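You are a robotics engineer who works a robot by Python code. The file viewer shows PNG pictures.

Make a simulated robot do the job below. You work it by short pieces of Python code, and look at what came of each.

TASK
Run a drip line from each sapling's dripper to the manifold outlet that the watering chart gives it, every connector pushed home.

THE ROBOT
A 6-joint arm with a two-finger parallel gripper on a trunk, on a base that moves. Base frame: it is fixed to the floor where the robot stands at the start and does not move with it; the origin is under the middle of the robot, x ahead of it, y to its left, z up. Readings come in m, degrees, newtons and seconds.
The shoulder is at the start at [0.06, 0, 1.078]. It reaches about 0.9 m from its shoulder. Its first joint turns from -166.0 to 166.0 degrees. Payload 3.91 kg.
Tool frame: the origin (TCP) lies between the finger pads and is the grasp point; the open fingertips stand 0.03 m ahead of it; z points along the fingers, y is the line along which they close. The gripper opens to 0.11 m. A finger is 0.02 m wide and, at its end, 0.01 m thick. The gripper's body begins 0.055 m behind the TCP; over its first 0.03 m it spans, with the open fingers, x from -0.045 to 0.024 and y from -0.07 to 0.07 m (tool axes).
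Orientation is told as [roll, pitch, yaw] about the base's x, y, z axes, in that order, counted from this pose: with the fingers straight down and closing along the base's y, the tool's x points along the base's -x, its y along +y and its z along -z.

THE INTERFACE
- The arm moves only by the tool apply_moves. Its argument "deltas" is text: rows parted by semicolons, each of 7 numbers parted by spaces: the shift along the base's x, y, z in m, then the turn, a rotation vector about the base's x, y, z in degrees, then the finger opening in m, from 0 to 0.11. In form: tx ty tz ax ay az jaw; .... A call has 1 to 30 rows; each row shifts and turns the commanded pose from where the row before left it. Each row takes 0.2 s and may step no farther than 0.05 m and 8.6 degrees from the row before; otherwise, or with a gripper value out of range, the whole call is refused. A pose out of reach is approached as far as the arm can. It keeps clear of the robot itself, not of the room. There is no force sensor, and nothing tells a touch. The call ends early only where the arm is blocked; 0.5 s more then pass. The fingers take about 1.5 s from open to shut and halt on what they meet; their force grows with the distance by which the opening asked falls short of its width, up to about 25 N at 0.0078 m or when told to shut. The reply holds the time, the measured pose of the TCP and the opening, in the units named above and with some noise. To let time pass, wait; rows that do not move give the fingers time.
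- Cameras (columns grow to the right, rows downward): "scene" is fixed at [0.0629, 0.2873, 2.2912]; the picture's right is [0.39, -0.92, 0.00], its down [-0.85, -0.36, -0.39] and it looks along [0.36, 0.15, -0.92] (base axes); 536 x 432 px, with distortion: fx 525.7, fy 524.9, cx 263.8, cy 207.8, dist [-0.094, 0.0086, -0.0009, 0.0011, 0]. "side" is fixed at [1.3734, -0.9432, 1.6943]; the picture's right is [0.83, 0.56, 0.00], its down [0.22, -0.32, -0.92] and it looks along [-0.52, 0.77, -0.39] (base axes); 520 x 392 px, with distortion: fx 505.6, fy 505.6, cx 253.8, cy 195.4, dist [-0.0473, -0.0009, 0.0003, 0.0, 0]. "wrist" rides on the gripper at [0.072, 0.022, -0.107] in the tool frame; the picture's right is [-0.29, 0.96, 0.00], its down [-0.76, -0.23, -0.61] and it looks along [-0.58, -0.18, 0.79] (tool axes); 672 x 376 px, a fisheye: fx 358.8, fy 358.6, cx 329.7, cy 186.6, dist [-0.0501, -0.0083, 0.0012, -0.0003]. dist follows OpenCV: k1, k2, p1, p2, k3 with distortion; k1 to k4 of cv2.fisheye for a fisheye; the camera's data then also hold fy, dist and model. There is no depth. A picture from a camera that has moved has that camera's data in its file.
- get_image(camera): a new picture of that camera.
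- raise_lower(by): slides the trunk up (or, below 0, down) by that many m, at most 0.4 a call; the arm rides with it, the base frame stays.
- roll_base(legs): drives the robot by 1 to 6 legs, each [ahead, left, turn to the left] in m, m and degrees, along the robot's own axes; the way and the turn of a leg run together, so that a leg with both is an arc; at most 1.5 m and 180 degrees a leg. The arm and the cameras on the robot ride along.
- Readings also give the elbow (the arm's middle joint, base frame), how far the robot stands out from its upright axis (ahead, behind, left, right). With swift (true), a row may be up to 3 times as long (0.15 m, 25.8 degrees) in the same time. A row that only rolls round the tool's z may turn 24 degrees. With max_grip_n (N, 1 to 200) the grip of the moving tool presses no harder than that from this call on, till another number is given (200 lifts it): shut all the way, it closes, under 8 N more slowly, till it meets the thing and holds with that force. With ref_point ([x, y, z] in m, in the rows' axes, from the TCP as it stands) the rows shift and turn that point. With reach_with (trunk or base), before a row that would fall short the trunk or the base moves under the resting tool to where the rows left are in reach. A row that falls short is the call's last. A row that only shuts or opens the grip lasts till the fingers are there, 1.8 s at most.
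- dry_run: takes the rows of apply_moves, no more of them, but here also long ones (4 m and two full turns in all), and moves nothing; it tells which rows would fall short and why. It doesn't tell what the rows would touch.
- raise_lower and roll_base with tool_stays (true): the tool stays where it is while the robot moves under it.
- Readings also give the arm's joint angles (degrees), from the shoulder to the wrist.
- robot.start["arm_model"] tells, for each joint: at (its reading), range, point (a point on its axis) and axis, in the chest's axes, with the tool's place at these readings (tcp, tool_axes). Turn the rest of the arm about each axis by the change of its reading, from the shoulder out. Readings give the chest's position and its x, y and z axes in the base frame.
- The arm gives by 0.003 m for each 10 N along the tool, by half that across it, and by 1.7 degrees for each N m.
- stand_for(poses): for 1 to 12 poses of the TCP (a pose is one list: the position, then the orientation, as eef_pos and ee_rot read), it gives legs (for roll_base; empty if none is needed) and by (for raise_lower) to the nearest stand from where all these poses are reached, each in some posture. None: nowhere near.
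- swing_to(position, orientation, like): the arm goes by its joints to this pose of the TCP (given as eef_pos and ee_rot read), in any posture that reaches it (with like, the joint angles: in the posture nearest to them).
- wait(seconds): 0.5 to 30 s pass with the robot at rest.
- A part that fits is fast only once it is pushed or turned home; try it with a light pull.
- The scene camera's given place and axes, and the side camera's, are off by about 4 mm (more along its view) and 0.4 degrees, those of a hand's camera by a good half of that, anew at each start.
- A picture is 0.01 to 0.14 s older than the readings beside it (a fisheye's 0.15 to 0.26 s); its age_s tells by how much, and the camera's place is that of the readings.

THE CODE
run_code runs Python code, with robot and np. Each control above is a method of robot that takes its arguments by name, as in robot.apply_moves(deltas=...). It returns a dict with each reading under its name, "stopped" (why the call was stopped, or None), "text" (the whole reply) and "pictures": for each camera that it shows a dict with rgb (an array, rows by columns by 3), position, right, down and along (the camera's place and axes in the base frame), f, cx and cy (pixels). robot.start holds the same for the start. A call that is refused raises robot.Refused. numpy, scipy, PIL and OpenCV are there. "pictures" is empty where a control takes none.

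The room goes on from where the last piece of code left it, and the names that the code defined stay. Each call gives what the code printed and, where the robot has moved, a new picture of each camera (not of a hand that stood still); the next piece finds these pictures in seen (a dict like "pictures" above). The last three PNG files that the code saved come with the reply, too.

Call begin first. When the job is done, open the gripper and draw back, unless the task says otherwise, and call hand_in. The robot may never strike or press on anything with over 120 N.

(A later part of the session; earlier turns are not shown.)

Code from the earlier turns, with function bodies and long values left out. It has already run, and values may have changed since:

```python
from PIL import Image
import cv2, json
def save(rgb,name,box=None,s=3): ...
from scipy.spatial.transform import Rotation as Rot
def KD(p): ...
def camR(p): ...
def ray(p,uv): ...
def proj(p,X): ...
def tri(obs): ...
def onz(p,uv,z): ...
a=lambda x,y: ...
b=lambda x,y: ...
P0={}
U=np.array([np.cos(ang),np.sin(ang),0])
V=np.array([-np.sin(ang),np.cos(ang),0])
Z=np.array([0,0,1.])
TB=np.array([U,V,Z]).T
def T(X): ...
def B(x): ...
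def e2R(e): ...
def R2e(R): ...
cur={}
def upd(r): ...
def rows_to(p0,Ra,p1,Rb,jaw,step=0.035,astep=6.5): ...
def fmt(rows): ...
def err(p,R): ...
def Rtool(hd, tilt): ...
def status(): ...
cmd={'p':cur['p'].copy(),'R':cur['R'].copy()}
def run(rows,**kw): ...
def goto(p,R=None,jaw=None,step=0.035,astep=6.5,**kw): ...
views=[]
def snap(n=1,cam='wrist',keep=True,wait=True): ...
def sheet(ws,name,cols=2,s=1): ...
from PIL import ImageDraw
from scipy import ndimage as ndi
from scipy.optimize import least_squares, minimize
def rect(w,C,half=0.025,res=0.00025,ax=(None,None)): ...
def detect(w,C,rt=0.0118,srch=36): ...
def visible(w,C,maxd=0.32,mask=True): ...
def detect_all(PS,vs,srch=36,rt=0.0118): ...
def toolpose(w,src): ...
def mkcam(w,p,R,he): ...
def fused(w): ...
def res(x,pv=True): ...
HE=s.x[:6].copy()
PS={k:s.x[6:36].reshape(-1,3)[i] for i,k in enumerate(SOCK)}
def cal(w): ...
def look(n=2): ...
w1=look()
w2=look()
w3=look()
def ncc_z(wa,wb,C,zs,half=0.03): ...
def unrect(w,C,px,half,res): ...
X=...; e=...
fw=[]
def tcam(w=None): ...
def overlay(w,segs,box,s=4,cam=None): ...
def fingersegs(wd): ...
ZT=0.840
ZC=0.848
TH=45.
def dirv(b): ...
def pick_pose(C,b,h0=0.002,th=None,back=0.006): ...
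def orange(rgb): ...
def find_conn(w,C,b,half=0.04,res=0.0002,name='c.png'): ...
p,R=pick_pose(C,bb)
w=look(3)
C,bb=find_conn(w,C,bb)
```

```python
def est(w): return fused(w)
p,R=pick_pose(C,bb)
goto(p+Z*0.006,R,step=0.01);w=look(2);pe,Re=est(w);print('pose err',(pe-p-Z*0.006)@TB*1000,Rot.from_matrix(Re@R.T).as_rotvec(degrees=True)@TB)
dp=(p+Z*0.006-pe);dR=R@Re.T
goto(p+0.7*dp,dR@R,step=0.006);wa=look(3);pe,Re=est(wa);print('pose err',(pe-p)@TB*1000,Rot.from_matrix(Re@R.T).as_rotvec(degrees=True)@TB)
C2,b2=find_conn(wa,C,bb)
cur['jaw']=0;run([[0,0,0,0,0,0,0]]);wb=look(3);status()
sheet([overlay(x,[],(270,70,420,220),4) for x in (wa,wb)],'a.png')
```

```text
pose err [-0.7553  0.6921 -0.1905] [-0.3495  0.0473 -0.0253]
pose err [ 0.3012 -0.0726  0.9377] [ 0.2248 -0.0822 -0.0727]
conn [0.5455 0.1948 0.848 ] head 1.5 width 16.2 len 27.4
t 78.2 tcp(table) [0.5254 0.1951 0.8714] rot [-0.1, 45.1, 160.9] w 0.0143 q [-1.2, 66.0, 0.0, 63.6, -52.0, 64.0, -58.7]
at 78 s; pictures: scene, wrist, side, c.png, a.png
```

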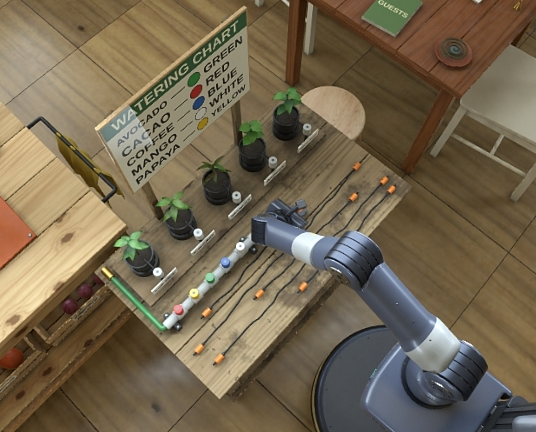

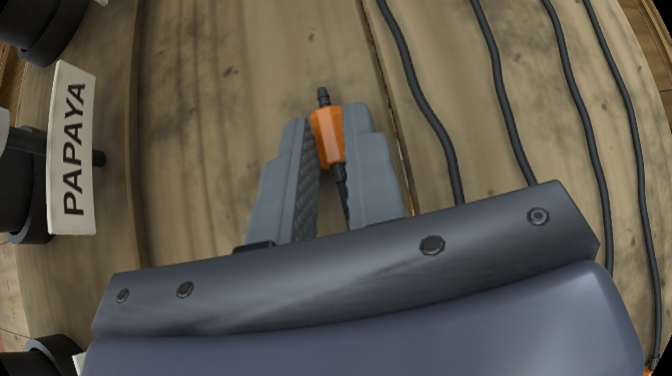

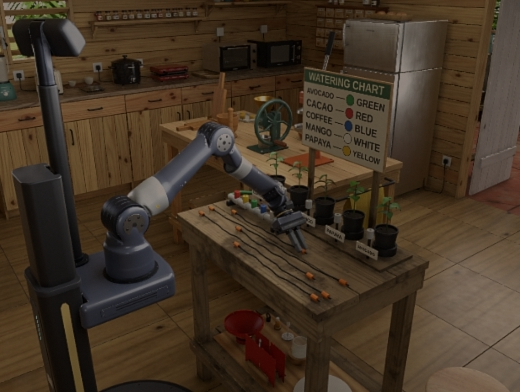

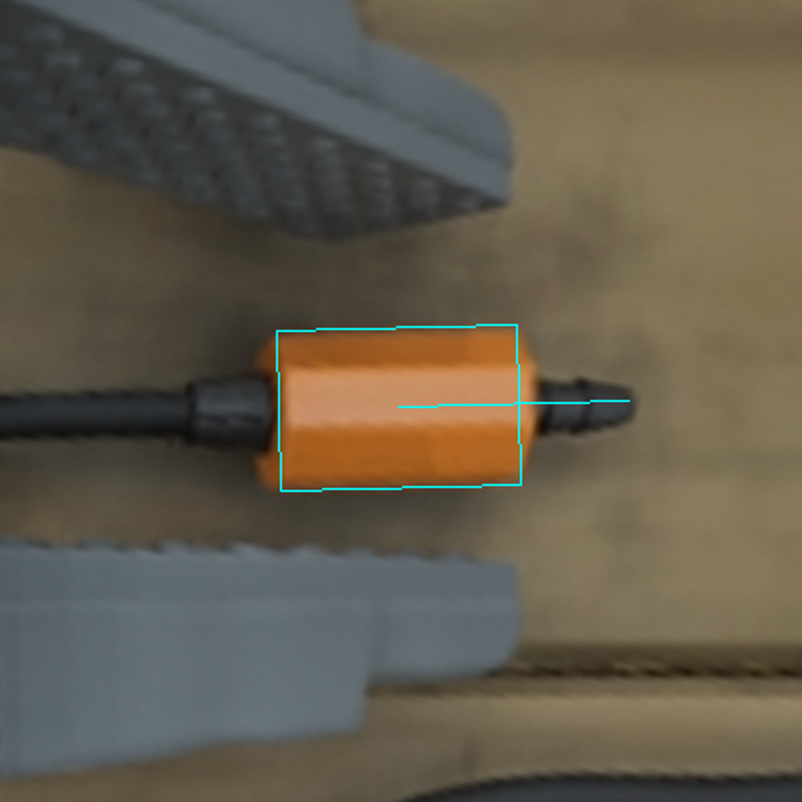

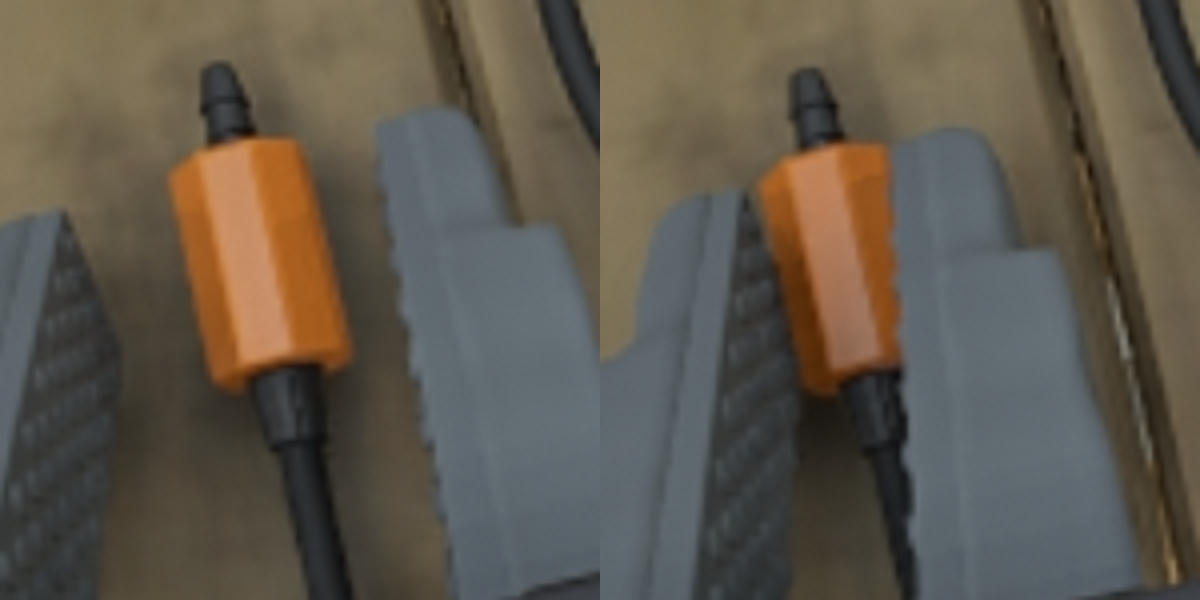

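```python
Rp=cmd['R'].copy();pp=cmd['p'].copy()
goto(pp+Z*0.03,step=0.015)
goto(pp+Z*0.15+U*0.05+V*0.0,step=0.025)
wc=look(3);sd=snap(4,'side',wait=False);sc=snap(4,'scene',wait=False)
def bright(rgb,g=0.6): return (255*(rgb/255.)**g).astype(np.uint8)
save(bright(sd['rgb']),'a.png',(170,140,420,330),5)
sheet([overlay(x,[],(270,70,420,220),4) for x in (wb,wc)],'b.png')
```

```text
at 81 s; pictures: scene, wrist, side, a.png, b.png
```

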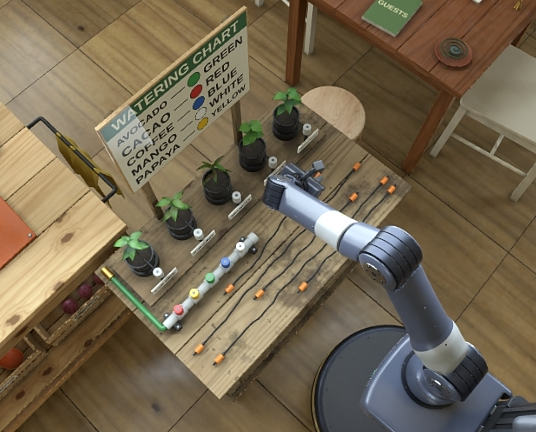

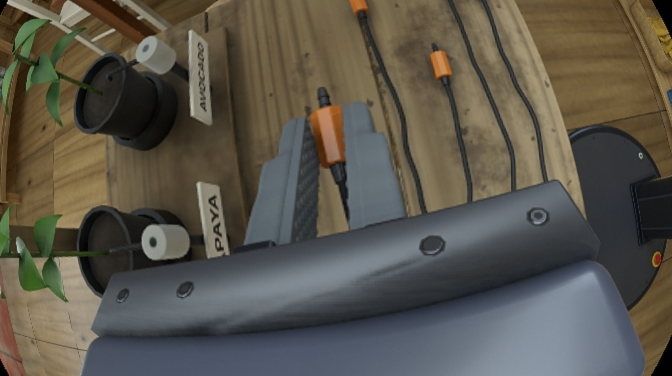

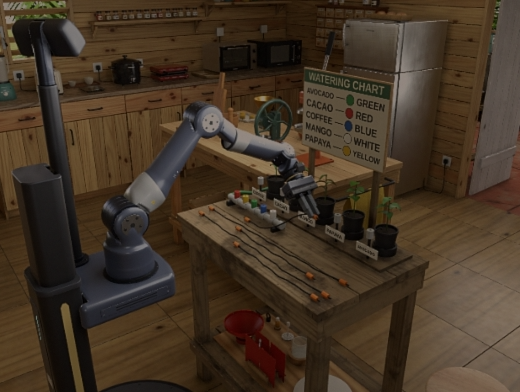

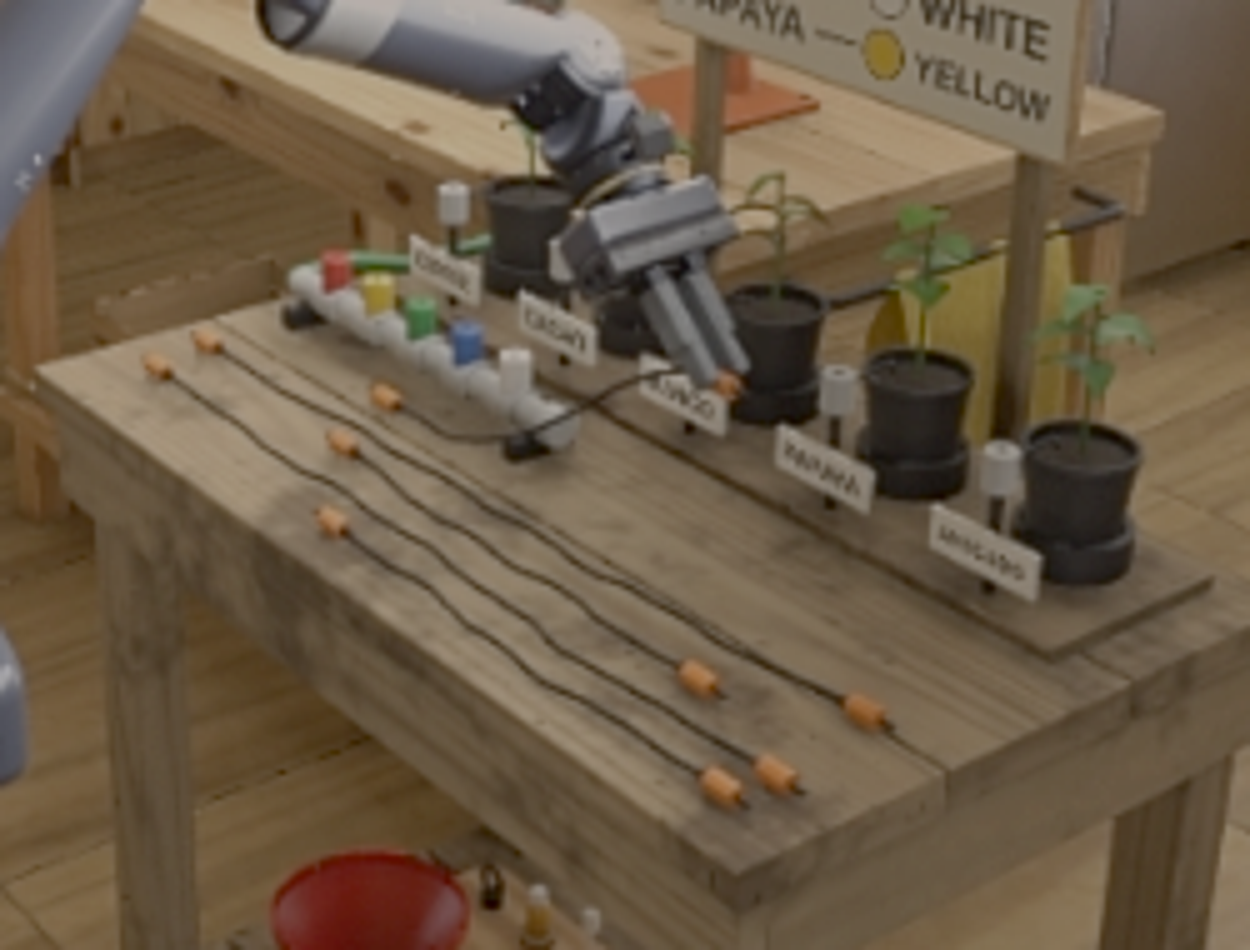

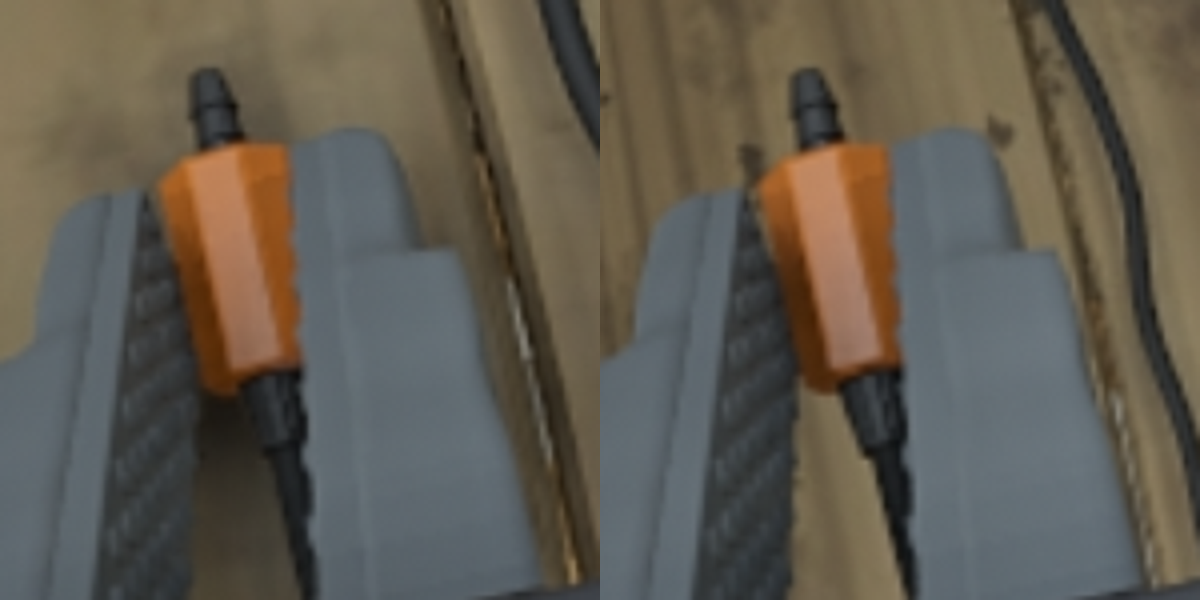

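```python
pe,Re=est(wb)
IH={'c':Re.T@(C2-pe),'a':Re.T@dirv(b2)};print(IH)
def tcp_for(c,R): return np.array(c)-R@IH['c']
def gotoc(c,R,step=0.02,astep=5,dry=False,**kw):
    # move the held connector's centre along a line
    c0=cmd['p']+cmd['R']@IH['c'];rv=Rot.from_matrix(R@cmd['R'].T).as_rotvec()
    n=int(max(1,np.ceil(np.linalg.norm(c-c0)/step),np.ceil(np.degrees(np.linalg.norm(rv))/astep)))
    rows=[];pl=cmd['p']
    for i in range(1,n+1):
        Ri=Rot.from_rotvec(rv*i/n).as_matrix()@cmd['R'];pi=tcp_for(c0+(c-c0)*i/n,Ri)
        rows.append(list(pi-pl)+list(np.degrees(rv)/n)+[cur['jaw']]);pl=pi
    tx=robot.dry_run(deltas=fmt(rows[:30]))['text']
    if 'every row' not in tx or dry: print('DRY:',tx);return
    return run(rows,**kw)
def ext(name='a.png',sb=(170,110,420,330),cb=(110,100,410,400)):
    sd=snap(4,'side',wait=False);sc=snap(4,'scene',wait=False)
    A=Image.fromarray(bright(sd['rgb'])).crop(sb);A=A.resize((A.width*4,A.height*4),Image.BICUBIC)
    Bm=Image.fromarray(sc['rgb']).crop(cb);Bm=Bm.resize((Bm.width*3,Bm.height*3),Image.BICUBIC)
    o=Image.new('RGB',(A.width+Bm.width,max(A.height,Bm.height)));o.paste(A,(0,0));o.paste(Bm,(A.width,0));o.save(name)
    return sd,sc
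gotoc(B([0.50,0.18,1.08]),Rtool(180,-25))
gotoc(B([0.40,0.17,1.15]),Rtool(180,-10))
upd(robot.wait(seconds=1.5));sd,sc=ext();status()
```

```text
{'c': array([-0.0029,  0.0009,  0.0304]), 'a': array([ 0.7059, -0.0061,  0.7083])}
t 87.3 tcp(table) [0.3982 0.1716 1.1806] rot [0.5, 10.0, 160.4] w 0.0143 q [-3.2, 38.9, 0.0, 45.5, -10.0, 96.6, -87.0]
at 87 s; pictures: scene, wrist, side, a.png
```

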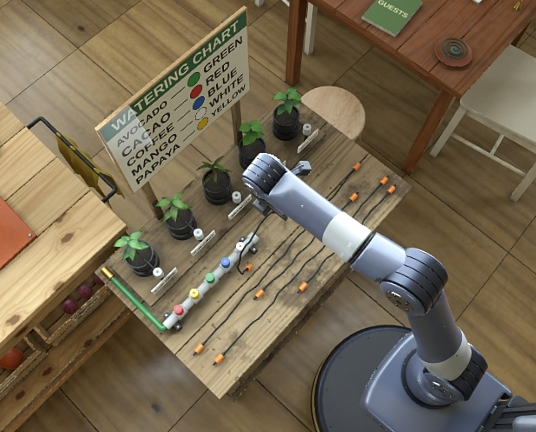

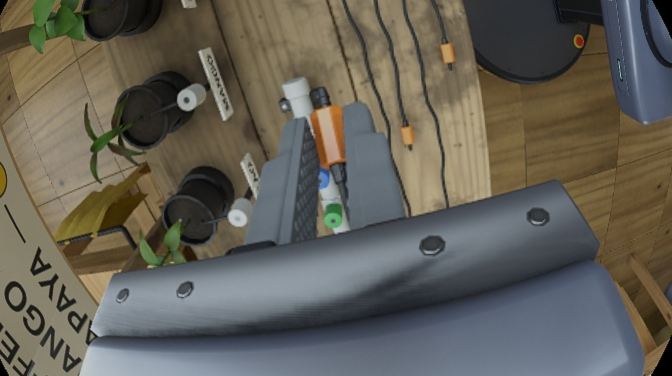

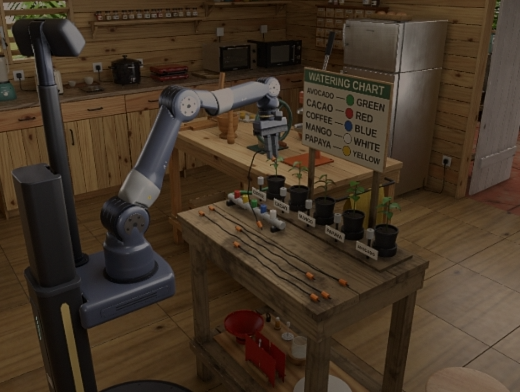

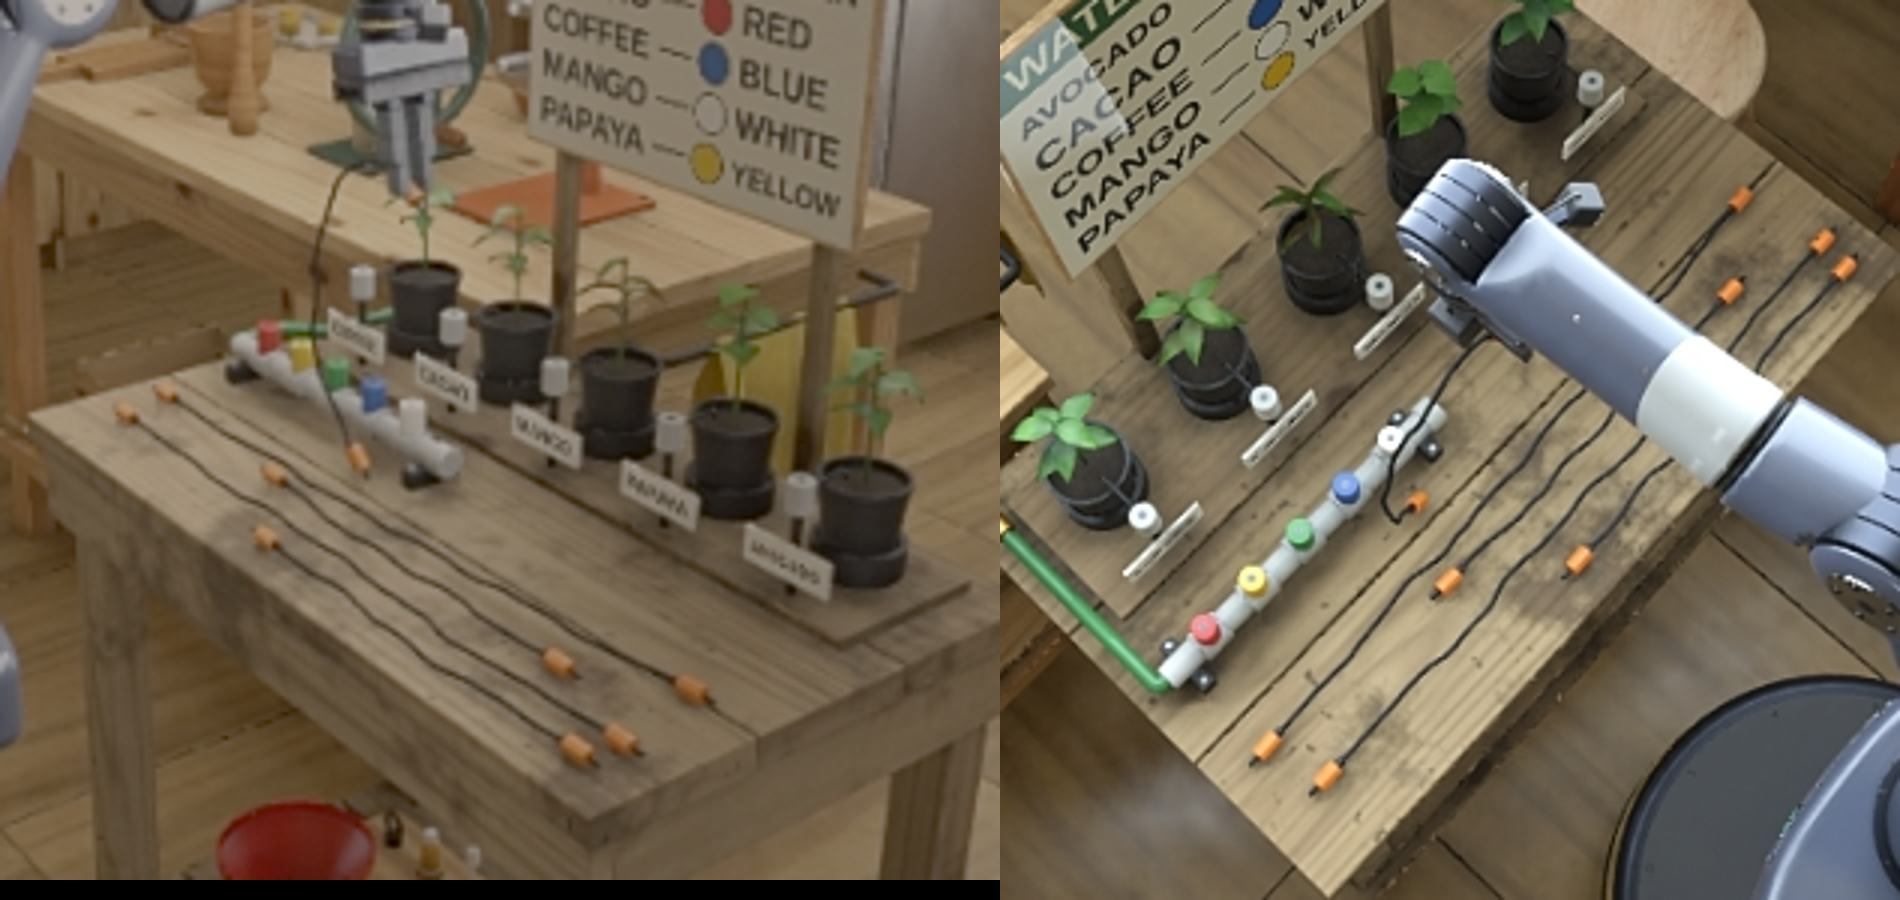

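```python
gotoc(B([0.40,0.165,1.19]),Rtool(180,-10),step=0.015)
gotoc(B([0.19,0.16,1.185]),Rtool(180,-10),step=0.012)
upd(robot.wait(seconds=4));sd,sc=ext();status()
```

```text
t 96.5 tcp(table) [0.1846 0.1623 1.2145] rot [0.5, 10.0, 160.4] w 0.0143 q [-24.4, 51.0, 0.0, 18.7, -9.7, 114.6, -68.5]
at 97 s; pictures: scene, wrist, side, a.png
```

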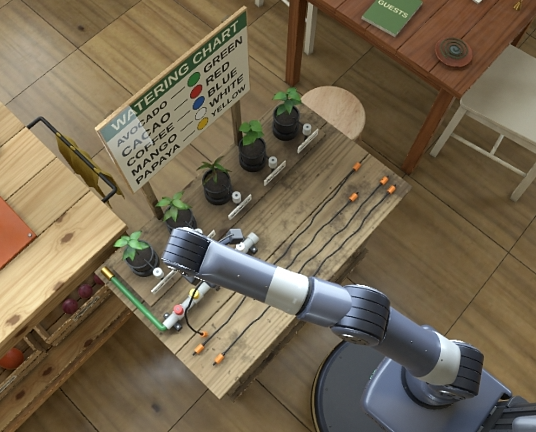

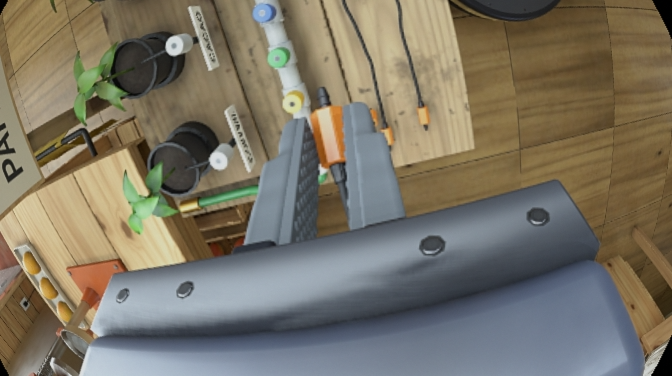

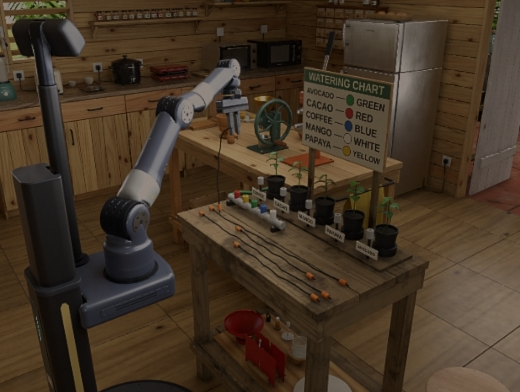

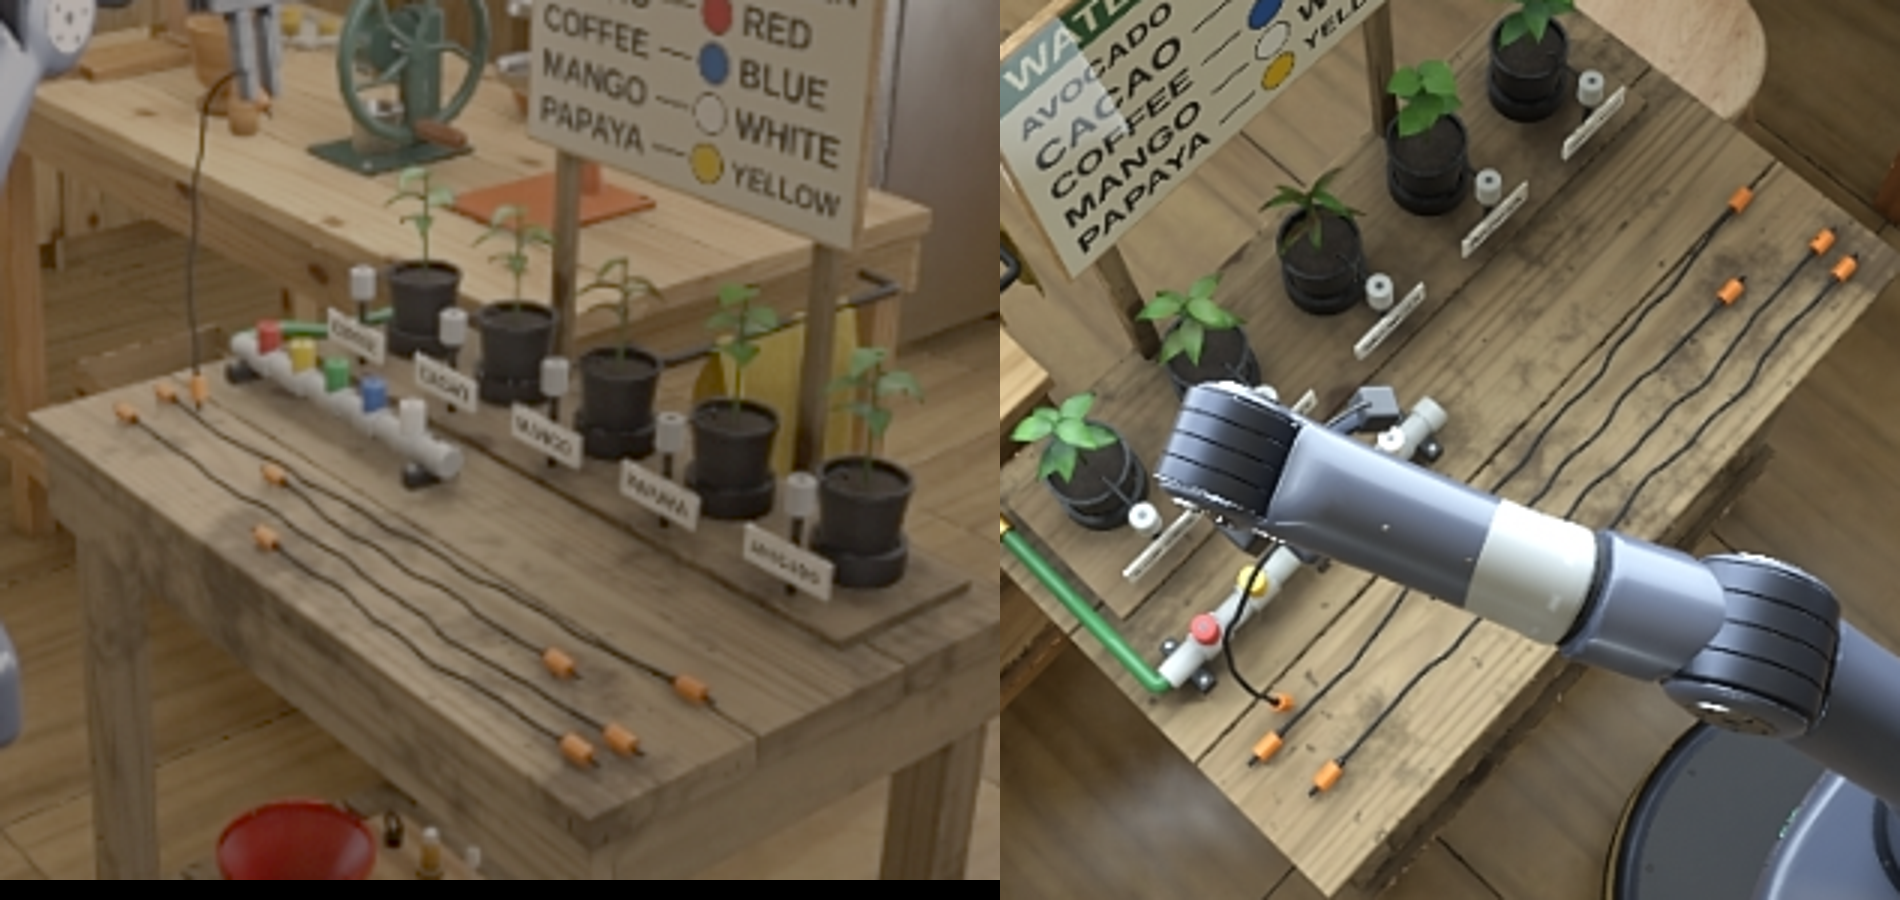

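```python
s_=lambda x,y:(170+(x+.5)/4-.5,110+(y+.5)/4-.5)
c_=lambda x,y:(110+(x-1000+.5)/3-.5,100+(y+.5)/3-.5)
X,e=tri([(sd,s_(198,390)),(sc,c_(1282,703))]);print('free end',T(X),e)
DIM=dict(Rg=0.0083,hl=0.012,tip=0.023,r0=0.0024,r1=0.0027,r2=0.0016,sb=0.0175,q0=0.0042,q1=0.0031,ql=0.020)
def model_edges(c,Rm,campos,D=DIM):
    a,n,s=Rm.T;E=[];hl=D['hl']
    an=np.radians(22.5+45*np.arange(8));vx=[D['Rg']*(np.cos(t)*n+np.sin(t)*s) for t in an]
    view=campos-c
    vis=[((vx[k]+vx[(k+1)%8])/2)@(view-(vx[k]+vx[(k+1)%8])/2)/np.linalg.norm(view)/D['Rg']>0.0 for k in range(8)]
    for k in range(8):
        if vis[k] or vis[k-1]: E.append((c+vx[k]-a*hl*0.92,c+vx[k]+a*hl*0.92,14,'sil' if vis[k]!=vis[k-1] else 'crease'))
        if vis[k]:
            for sg in(1,-1):
                A=c+vx[k]+sg*a*hl;Bq=c+vx[(k+1)%8]+sg*a*hl;E.append((A*.85+Bq*.15,A*.15+Bq*.85,4,'end'))
    l=np.cross(a,view);l/=np.linalg.norm(l)
    for sg in(1,-1):
        E.append((c+a*(hl+0.003)+sg*l*D['r0'],c+a*(D['sb']-0.001)+sg*l*D['r0'],3,'barb'))
        E.append((c+a*(D['sb']+0.0005)+sg*l*D['r1'],c+a*(D['tip']-0.0008)+sg*l*D['r2'],6,'barb'))
        E.append((c-a*(hl+0.0025)+sg*l*D['q0'],c-a*(D['ql']-0.0005)+sg*l*D['q1'],6,'rel'))
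    E.append((c+a*D['tip']+l*0.0007,c+a*D['tip']-l*0.0007,3,'tip'))
    return E
def drawmodel(w,cam,c,Rm,box=None,s=8,extra=[]):
    if box is None:
        u0,v0=proj(cam,c).astype(int);box=(u0-40,v0-60,u0+40,v0+55)
    return overlay(w,[([e[0],e[1]],(0,255,255)) for e in model_edges(c,Rm,cam['position'])]+extra,box,s,cam)
def frame(a,n):
    a=a/np.linalg.norm(a);n=n-a*(a@n);n/=np.linalg.norm(n);return np.array([a,n,np.cross(a,n)]).T
def fingermask(cam,wd,Rt=np.eye(3),pt=np.zeros(3),only_right=False):
    m=np.zeros((376,672),np.uint8)
    for sg in ((1,) if only_right else (1,-1)):
        P=np.array([[x,sg*(wd/2+t),z] for x,z in((0.0105,0.0303),(-0.0105,0.0303),(0.0135,-0.055),(-0.0135,-0.055)) for t in(0,0.012)])
        cv2.fillConvexPoly(m,cv2.convexHull(proj(cam,P@Rt.T+pt).round().astype(np.int32)),1)
    return cv2.dilate(m,np.ones((3,3),np.uint8))
def fit_conn(items,c,Rm,prior=(0.003,0.003,0.003,0.3,0.1,0.1),dims=(),its=(3.5,2.5,2,1.5,1.5),skip=(),verbose=True):
    # items: (image dict, camera, mask); pose change in the connector's own axes (a,n,s ; roll,yaw,pitch)
    x=np.zeros(6+len(dims));c0=np.array(c);R0_=np.array(Rm)
    def un(x):
        D=dict(DIM);D.update({k:DIM[k]+x[6+i] for i,k in enumerate(dims)})
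        return c0+R0_@x[:3],R0_@Rot.from_rotvec(x[3:6]).as_matrix(),D
    for rng in its:
        cc,RR,D=un(x);meas=[]
        for ii,(w,cam,mask) in enumerate(items):
            img=np.sqrt(w['rgb'].astype(np.float32))*16
            for A,Bq,n,kind in model_edges(cc,RR,cam['position'],D):
                if kind in skip: continue
                P=A+np.linspace(0,1,n)[:,None]*(Bq-A);uv=proj(cam,P);t=uv[-1]-uv[0];t/=np.linalg.norm(t);nr=np.array([-t[1],t[0]])
                ss=np.arange(-rng-0.75,rng+0.76,0.25)
                for Pj,q in zip(P,uv):
                    if not(3<q[0]<668 and 3<q[1]<372): continue
                    if mask is not None and mask[int(round(q[1])),int(round(q[0]))]: continue
                    xy=(q+ss[:,None]*nr).astype(np.float32)
                    pr=sum(cv2.remap(img,(xy[:,0]+k*t[0]).astype(np.float32)[None],(xy[:,1]+k*t[1]).astype(np.float32)[None],cv2.INTER_CUBIC)[0] for k in(-.7,0,.7))/3
                    g=np.linalg.norm(pr[4:]-pr[:-4],axis=1);j=g.argmax()
                    if j==0 or j==len(g)-1 or g[j]<6: continue
                    o=ss[2+j]+0.25*0.5*(g[j-1]-g[j+1])/(g[j-1]-2*g[j]+g[j+1]-1e-9)
                    meas.append((ii,RR.T@(Pj-cc),q+o*nr,nr,kind))
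        def resf(x):
            c1,R1,D1=un(x);out=[]
            L=np.array([m[1] for m in meas]).copy();kinds=np.array([m[4] for m in meas])
            gsel=np.isin(kinds,['sil','crease','end']);L[gsel,1:]*=D1['Rg']/D['Rg'];L[kinds=='end',0]*=D1['hl']/D['hl'];L[kinds=='tip',0]*=D1['tip']/D['tip']
            idx=np.array([m[0] for m in meas]);Q=np.array([m[2] for m in meas]);N=np.array([m[3] for m in meas]);r=np.zeros(len(meas))
            for ii,(w,cam,mask) in enumerate(items):
                sel=idx==ii
                if sel.any(): r[sel]=((proj(cam,c1+L[sel]@R1.T)-Q[sel])*N[sel]).sum(1)
            r=r/0.35;r=np.sign(r)*np.sqrt(2*(np.sqrt(1+r*r)-1))
            return np.r_[r,x[:6]/np.array(prior),x[6:]/0.002]
        s=least_squares(resf,x,x_scale=np.r_[[1e-3]*3,[0.02]*3,[1e-3]*len(dims)]);x=s.x
    sdv=np.sqrt(np.diag(np.linalg.inv(s.jac.T@s.jac)))
    if verbose: print('n',len(meas),'rms %.2f'%(np.sqrt(np.mean(s.fun[:len(meas)]**2))*0.35),'d(a,n,s)mm',x[:3]*1000,'roll,yaw,pitch',np.degrees(x[3:6]),'sd',sdv[:3]*1000,np.degrees(sdv[3:6]),{k:round(un(x)[2][k],5) for k in dims})
    return un(x)[:2]
Rm0=frame(dirv(b2),Z)
ca,Ra=fit_conn([(wa,wa,None)],C2,Rm0,prior=(0.003,0.0001,0.003,0.3,0.1,0.002),dims=('Rg','hl','tip'))
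sheet([drawmodel(wa,wa,ca,Ra),overlay(wa,[],(295,73,375,188),8)],'a.png')
```

```text
free end [0.0901 0.1449 0.8612] [0.5, 0.8]
n 114 rms 0.38 d(a,n,s)mm [-1.2643  0.0191  0.158 ] roll,yaw,pitch [-2.3882 -0.3866  0.0295] sd [0.0515 0.0995 0.0277] [0.3428 0.1078 0.1137] {'Rg': np.float64(0.00776), 'hl': np.float64(0.01194), 'tip': np.float64(0.0247)}
at 97 s; pictures: a.png
```

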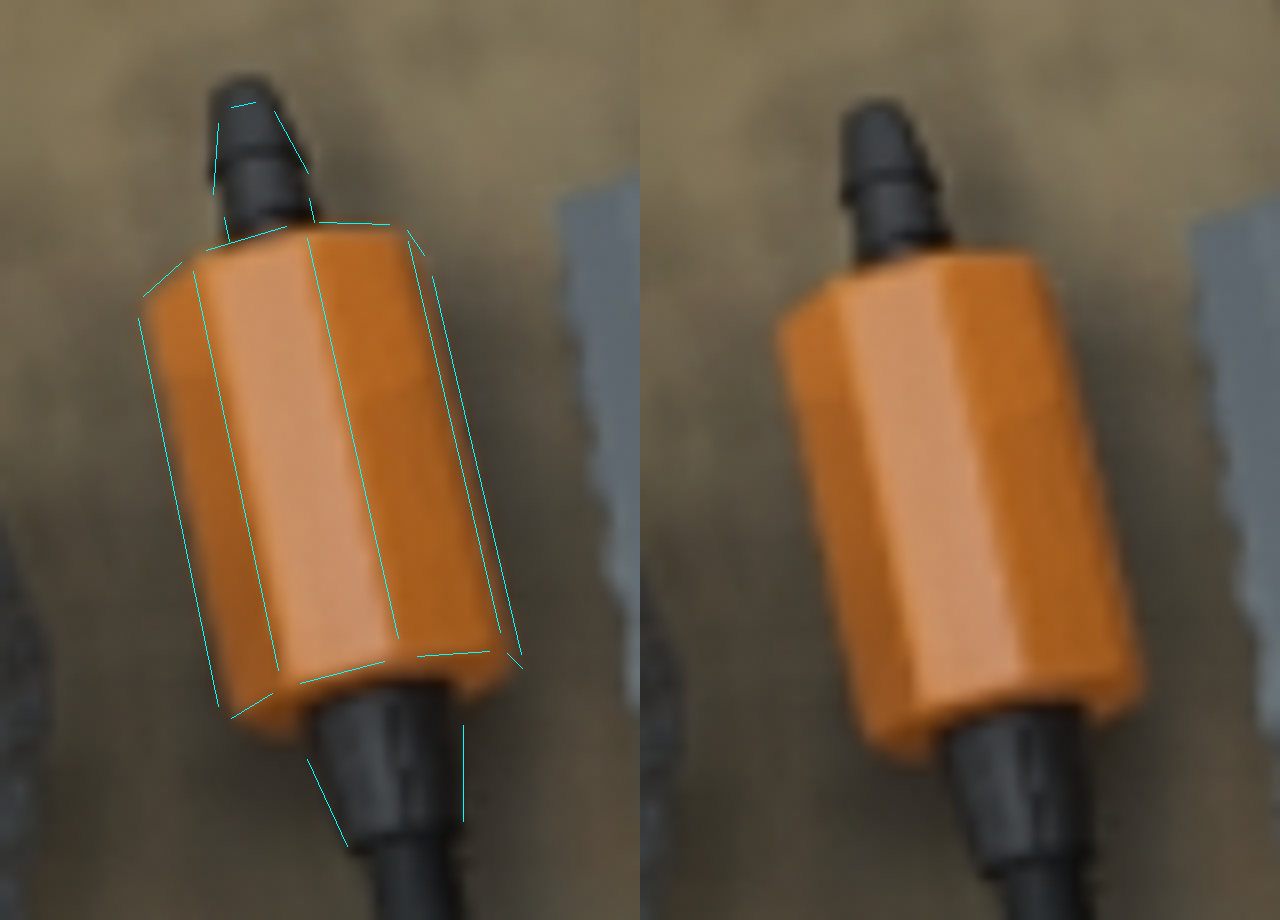

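```python
DIM.update(Rg=0.0078,hl=0.012,tip=0.0244,r0=0.0023,r1=0.0025,r2=0.0016,sb=0.0188,q0=0.0037,q1=0.0029,ql=0.0205)
ZC=0.8473
def model_edges(c,Rm,campos,D=DIM):
    a,n,s=Rm.T;E=[];hl=D['hl']
    an=np.radians(22.5+45*np.arange(8));vx=[D['Rg']*(np.cos(t)*n+np.sin(t)*s) for t in an]
    view=campos-c
    vis=[((vx[k]+vx[(k+1)%8])/2)@(view-(vx[k]+vx[(k+1)%8])/2)/np.linalg.norm(view)/D['Rg']>0.03 for k in range(8)]
    l=np.cross(a,view);l/=np.linalg.norm(l)
    for k in range(8):
        if vis[k] or vis[k-1]: E.append((c+vx[k]-a*hl*0.92,c+vx[k]+a*hl*0.92,14,'sil' if vis[k]!=vis[k-1] else 'crease'))
        for sg in(1,-1):
            fv=sg*a@(view-sg*a*hl)>0
            A=c+vx[k]+sg*a*hl;Bq=c+vx[(k+1)%8]+sg*a*hl
            if vis[k] and not fv: E.append((A*.85+Bq*.15,A*.15+Bq*.85,4,'end'))
            if fv and not vis[k] and abs((vx[k]+vx[(k+1)%8])/2@l)>0.0045: E.append((A*.8+Bq*.2,A*.2+Bq*.8,3,'end'))
    for sg in(1,-1):
        E.append((c+a*(hl+0.0035)+sg*l*D['r0'],c+a*(D['sb']-0.001)+sg*l*D['r0'],3,'barb'))
        E.append((c+a*(D['sb']+0.0005)+sg*l*D['r1'],c+a*(D['tip']-0.0012)+sg*l*D['r2'],6,'barb'))
        E.append((c-a*(hl+0.0035)+sg*l*D['q0'],c-a*(D['ql']-0.0005)+sg*l*D['q1'],6,'rel'))
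    E.append((c+a*D['tip']+l*0.0007,c+a*D['tip']-l*0.0007,3,'tip'))
    return E
ca[2]=ZC
ca,Ra=fit_conn([(wa,wa,None)],ca,Ra,prior=(0.003,0.0001,0.003,0.3,0.1,0.002),dims=('Rg','hl','tip'))
ca,Ra=fit_conn([(wa,wa,None)],ca,Ra,prior=(0.003,0.003,0.003,0.3,0.1,0.1));print(T(ca),Ra.T@TB)
pe,Re=est(wa);ct=Re.T@(ca-pe);Rt=Re.T@Ra;print(ct,Rt)
TC=tcam(wa);FM=fingermask(TC,0.0143,only_right=True)
c0=ct.copy();c0[1]=0;a0=Rt[:,0].copy();a0[1]=0;R0t=frame(a0,np.cross([0,1,0],a0)*np.sign(np.cross([0,1,0],a0)@Rt[:,1]))
tiles=[drawmodel(wa,wa,ca,Ra,s=6)]
for w in (wb,wc):
    c1,R1=fit_conn([(w,TC,FM)],c0,R0t,prior=(0.003,0.003,0.0003,0.1,0.003,0.2));print(c1,R1[:,0])
    c1,R1=fit_conn([(w,TC,FM)],c0,R0t,prior=(0.003,0.003,0.003,0.1,0.1,0.2));print(c1,R1[:,0])
    tiles.append(drawmodel(w,TC,c1,R1,s=6))
sheet(tiles,'a.png',cols=3)
```

```text
n 115 rms 0.41 d(a,n,s)mm [ 0.3131  0.0292 -0.0413] roll,yaw,pitch [-0.3393  0.2775  0.022 ] sd [0.0599 0.0995 0.0297] [0.3435 0.1089 0.1139] {'Rg': np.float64(0.00778), 'hl': np.float64(0.01189), 'tip': np.float64(0.02472)}
n 113 rms 0.40 d(a,n,s)mm [-0.117   0.148   0.0017] roll,yaw,pitch [-0.0904 -0.6009  2.2014] sd [0.1366 0.3539 0.0674] [0.3383 0.1441 0.5481] {}
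[0.5444 0.1946 0.8475] [[ 0.9991  0.0157  0.0397]
 [-0.0404  0.0484  0.998 ]
 [ 0.0137 -0.9987  0.049 ]]
[-0.0036  0.0009  0.03  ] [[ 0.7336  0.6788  0.0326]
 [ 0.0047 -0.0531  0.9986]
 [ 0.6796 -0.7324 -0.0421]]
n 80 rms 0.40 d(a,n,s)mm [ 0.0011 -0.7907 -0.3342] roll,yaw,pitch [-4.7007  0.1635  1.0878] sd [0.1906 0.5445 0.1075] [0.4593 0.1305 0.5478] {}
[-0.0042 -0.0003  0.0306] [ 0.7463 -0.0036  0.6656]
n 81 rms 0.41 d(a,n,s)mm [-0.0766 -0.5587 -0.2615] roll,yaw,pitch [-4.9491  0.5542  0.6293] sd [0.2163 0.6255 0.13  ] [0.5039 0.2075 0.5861] {}
[-0.0041 -0.0003  0.0303] [ 0.7407 -0.0101  0.6718]
n 82 rms 0.36 d(a,n,s)mm [ 0.6015 -2.5135 -0.6931] roll,yaw,pitch [-3.6407 -0.1706  0.8595] sd [0.1977 0.5595 0.1093] [0.4309 0.1237 0.5171] {}
[-0.0049 -0.0007  0.0322] [0.7438 0.0025 0.6684]
n 82 rms 0.35 d(a,n,s)mm [ 0.9708 -3.597  -0.926 ] roll,yaw,pitch [-3.0006 -0.496   1.6816] sd [0.1838 0.5392 0.1096] [0.4376 0.1732 0.614 ] {}
[-0.0054 -0.0009  0.0333] [0.7533 0.0079 0.6576]
at 97 s; pictures: a.png
```

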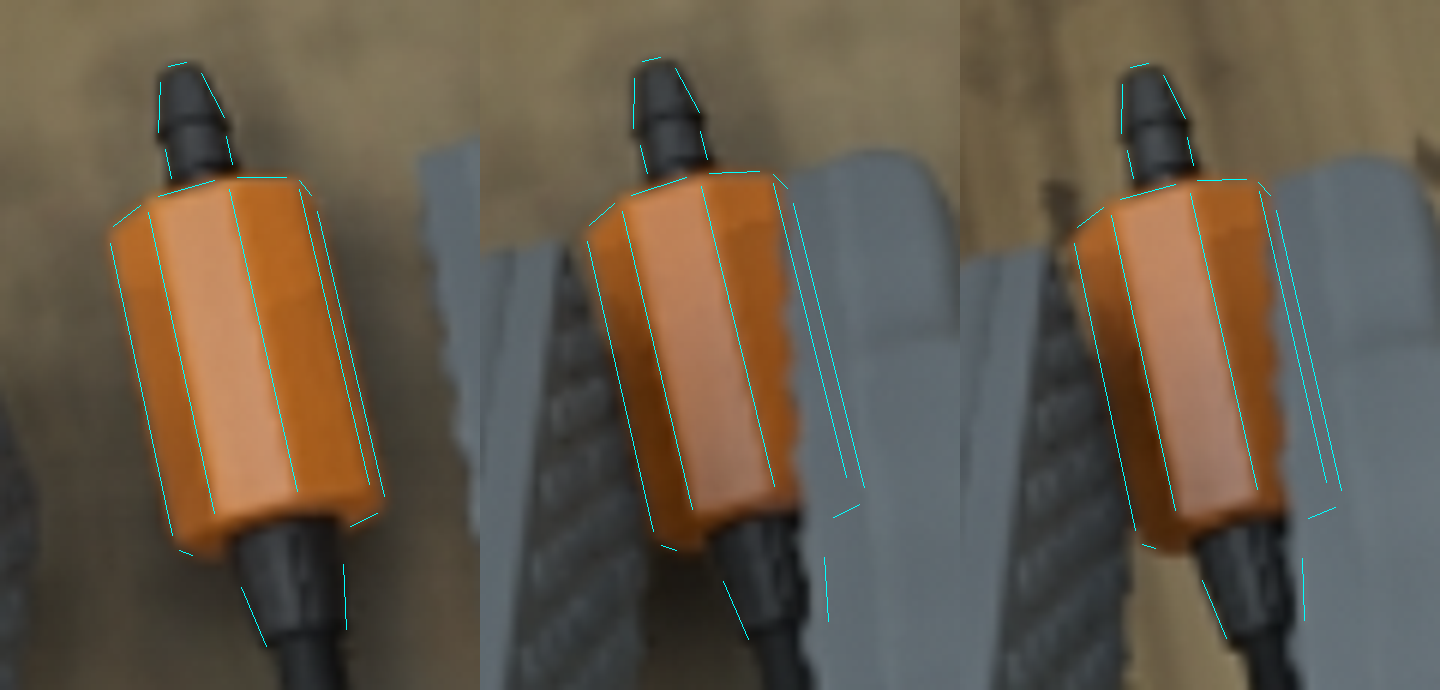

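```python
IH={'c':np.array([-0.0041,-0.0003,0.0304]),'a':np.array([0.718,0,0.696])};IH['a']/=np.linalg.norm(IH['a'])
def Rins(hd):
    R=Rtool(hd,45);a=R@IH['a'];ax=np.cross(a,-Z)
    return Rot.from_rotvec(ax/max(np.linalg.norm(ax),1e-9)*np.arcsin(np.linalg.norm(ax))).as_matrix()@R
gotoc(B([0.26,0.16,1.13]),Rtool(180,-10),step=0.012)
gotoc(B([0.31,0.18,1.04]),Rtool(150,15),step=0.012,astep=4)
gotoc(PS['blue']+Z*(0.0244+0.03),Rins(110),step=0.012,astep=4)
w=look(3);sd,sc=ext();status()
```

```text
t 105.1 tcp(table) [0.2755 0.2143 0.9813] rot [-0.1, -45.8, 90.5] w 0.0143 q [-8.8, 41.6, 0.0, 89.9, 67.4, 8.0, -74.6]
at 105 s; pictures: scene, wrist, side, a.png
```

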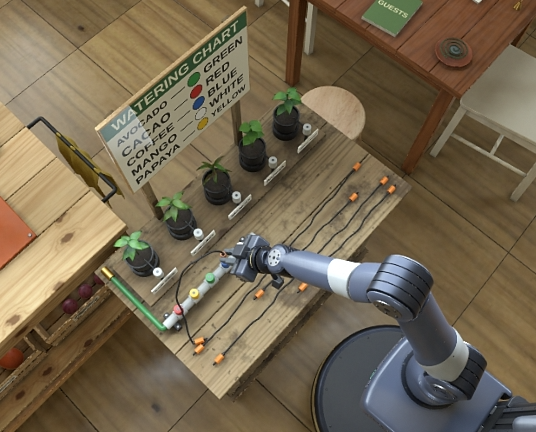

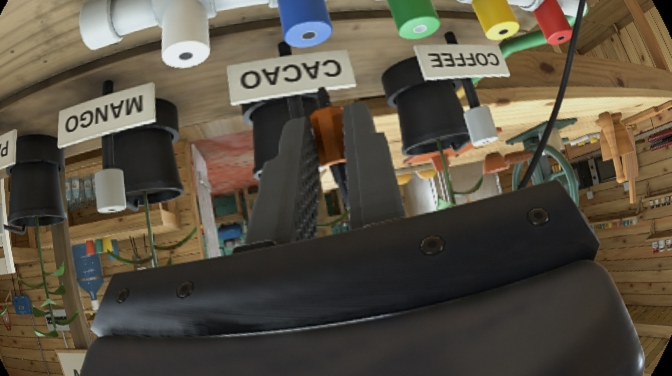

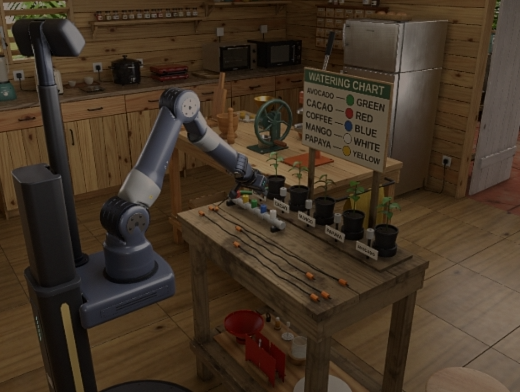

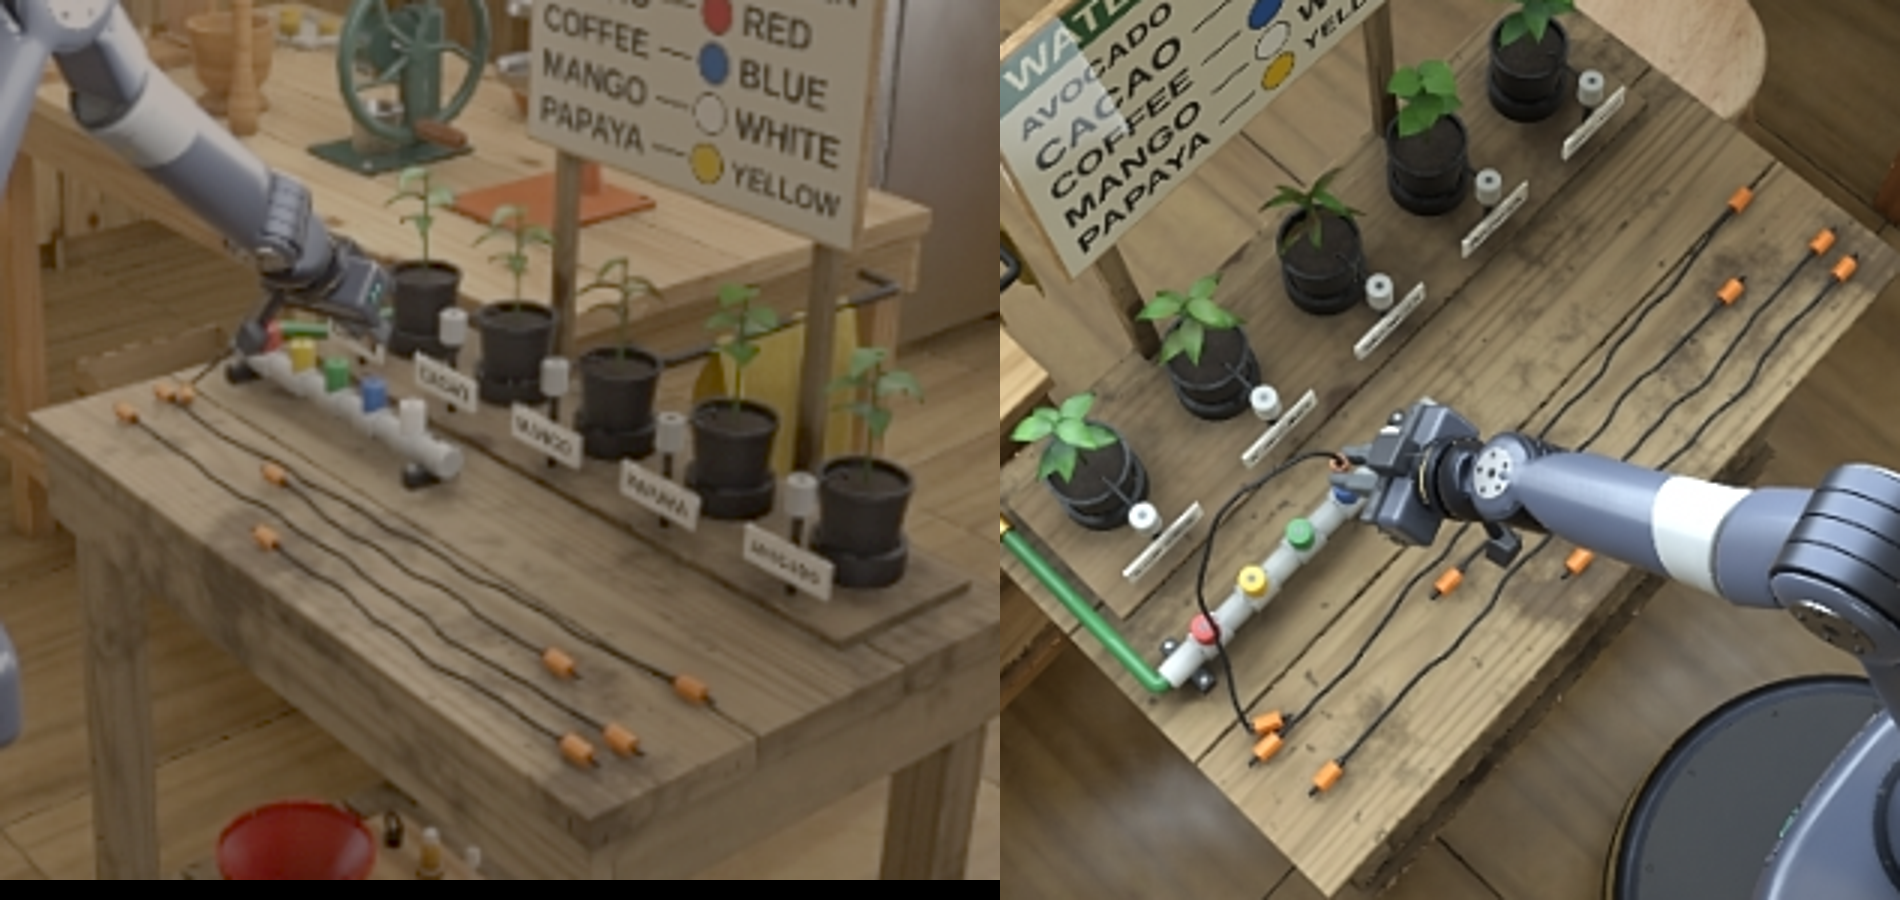

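```python
sd=snap(8,'side',wait=False);sc=snap(8,'scene',wait=False)
save(sc['rgb'],'a.png',(160,240,250,370),8);save(bright(sd['rgb']),'b.png',(185,165,285,230),10)
```

```text
at 105 s; pictures: a.png, b.png
```

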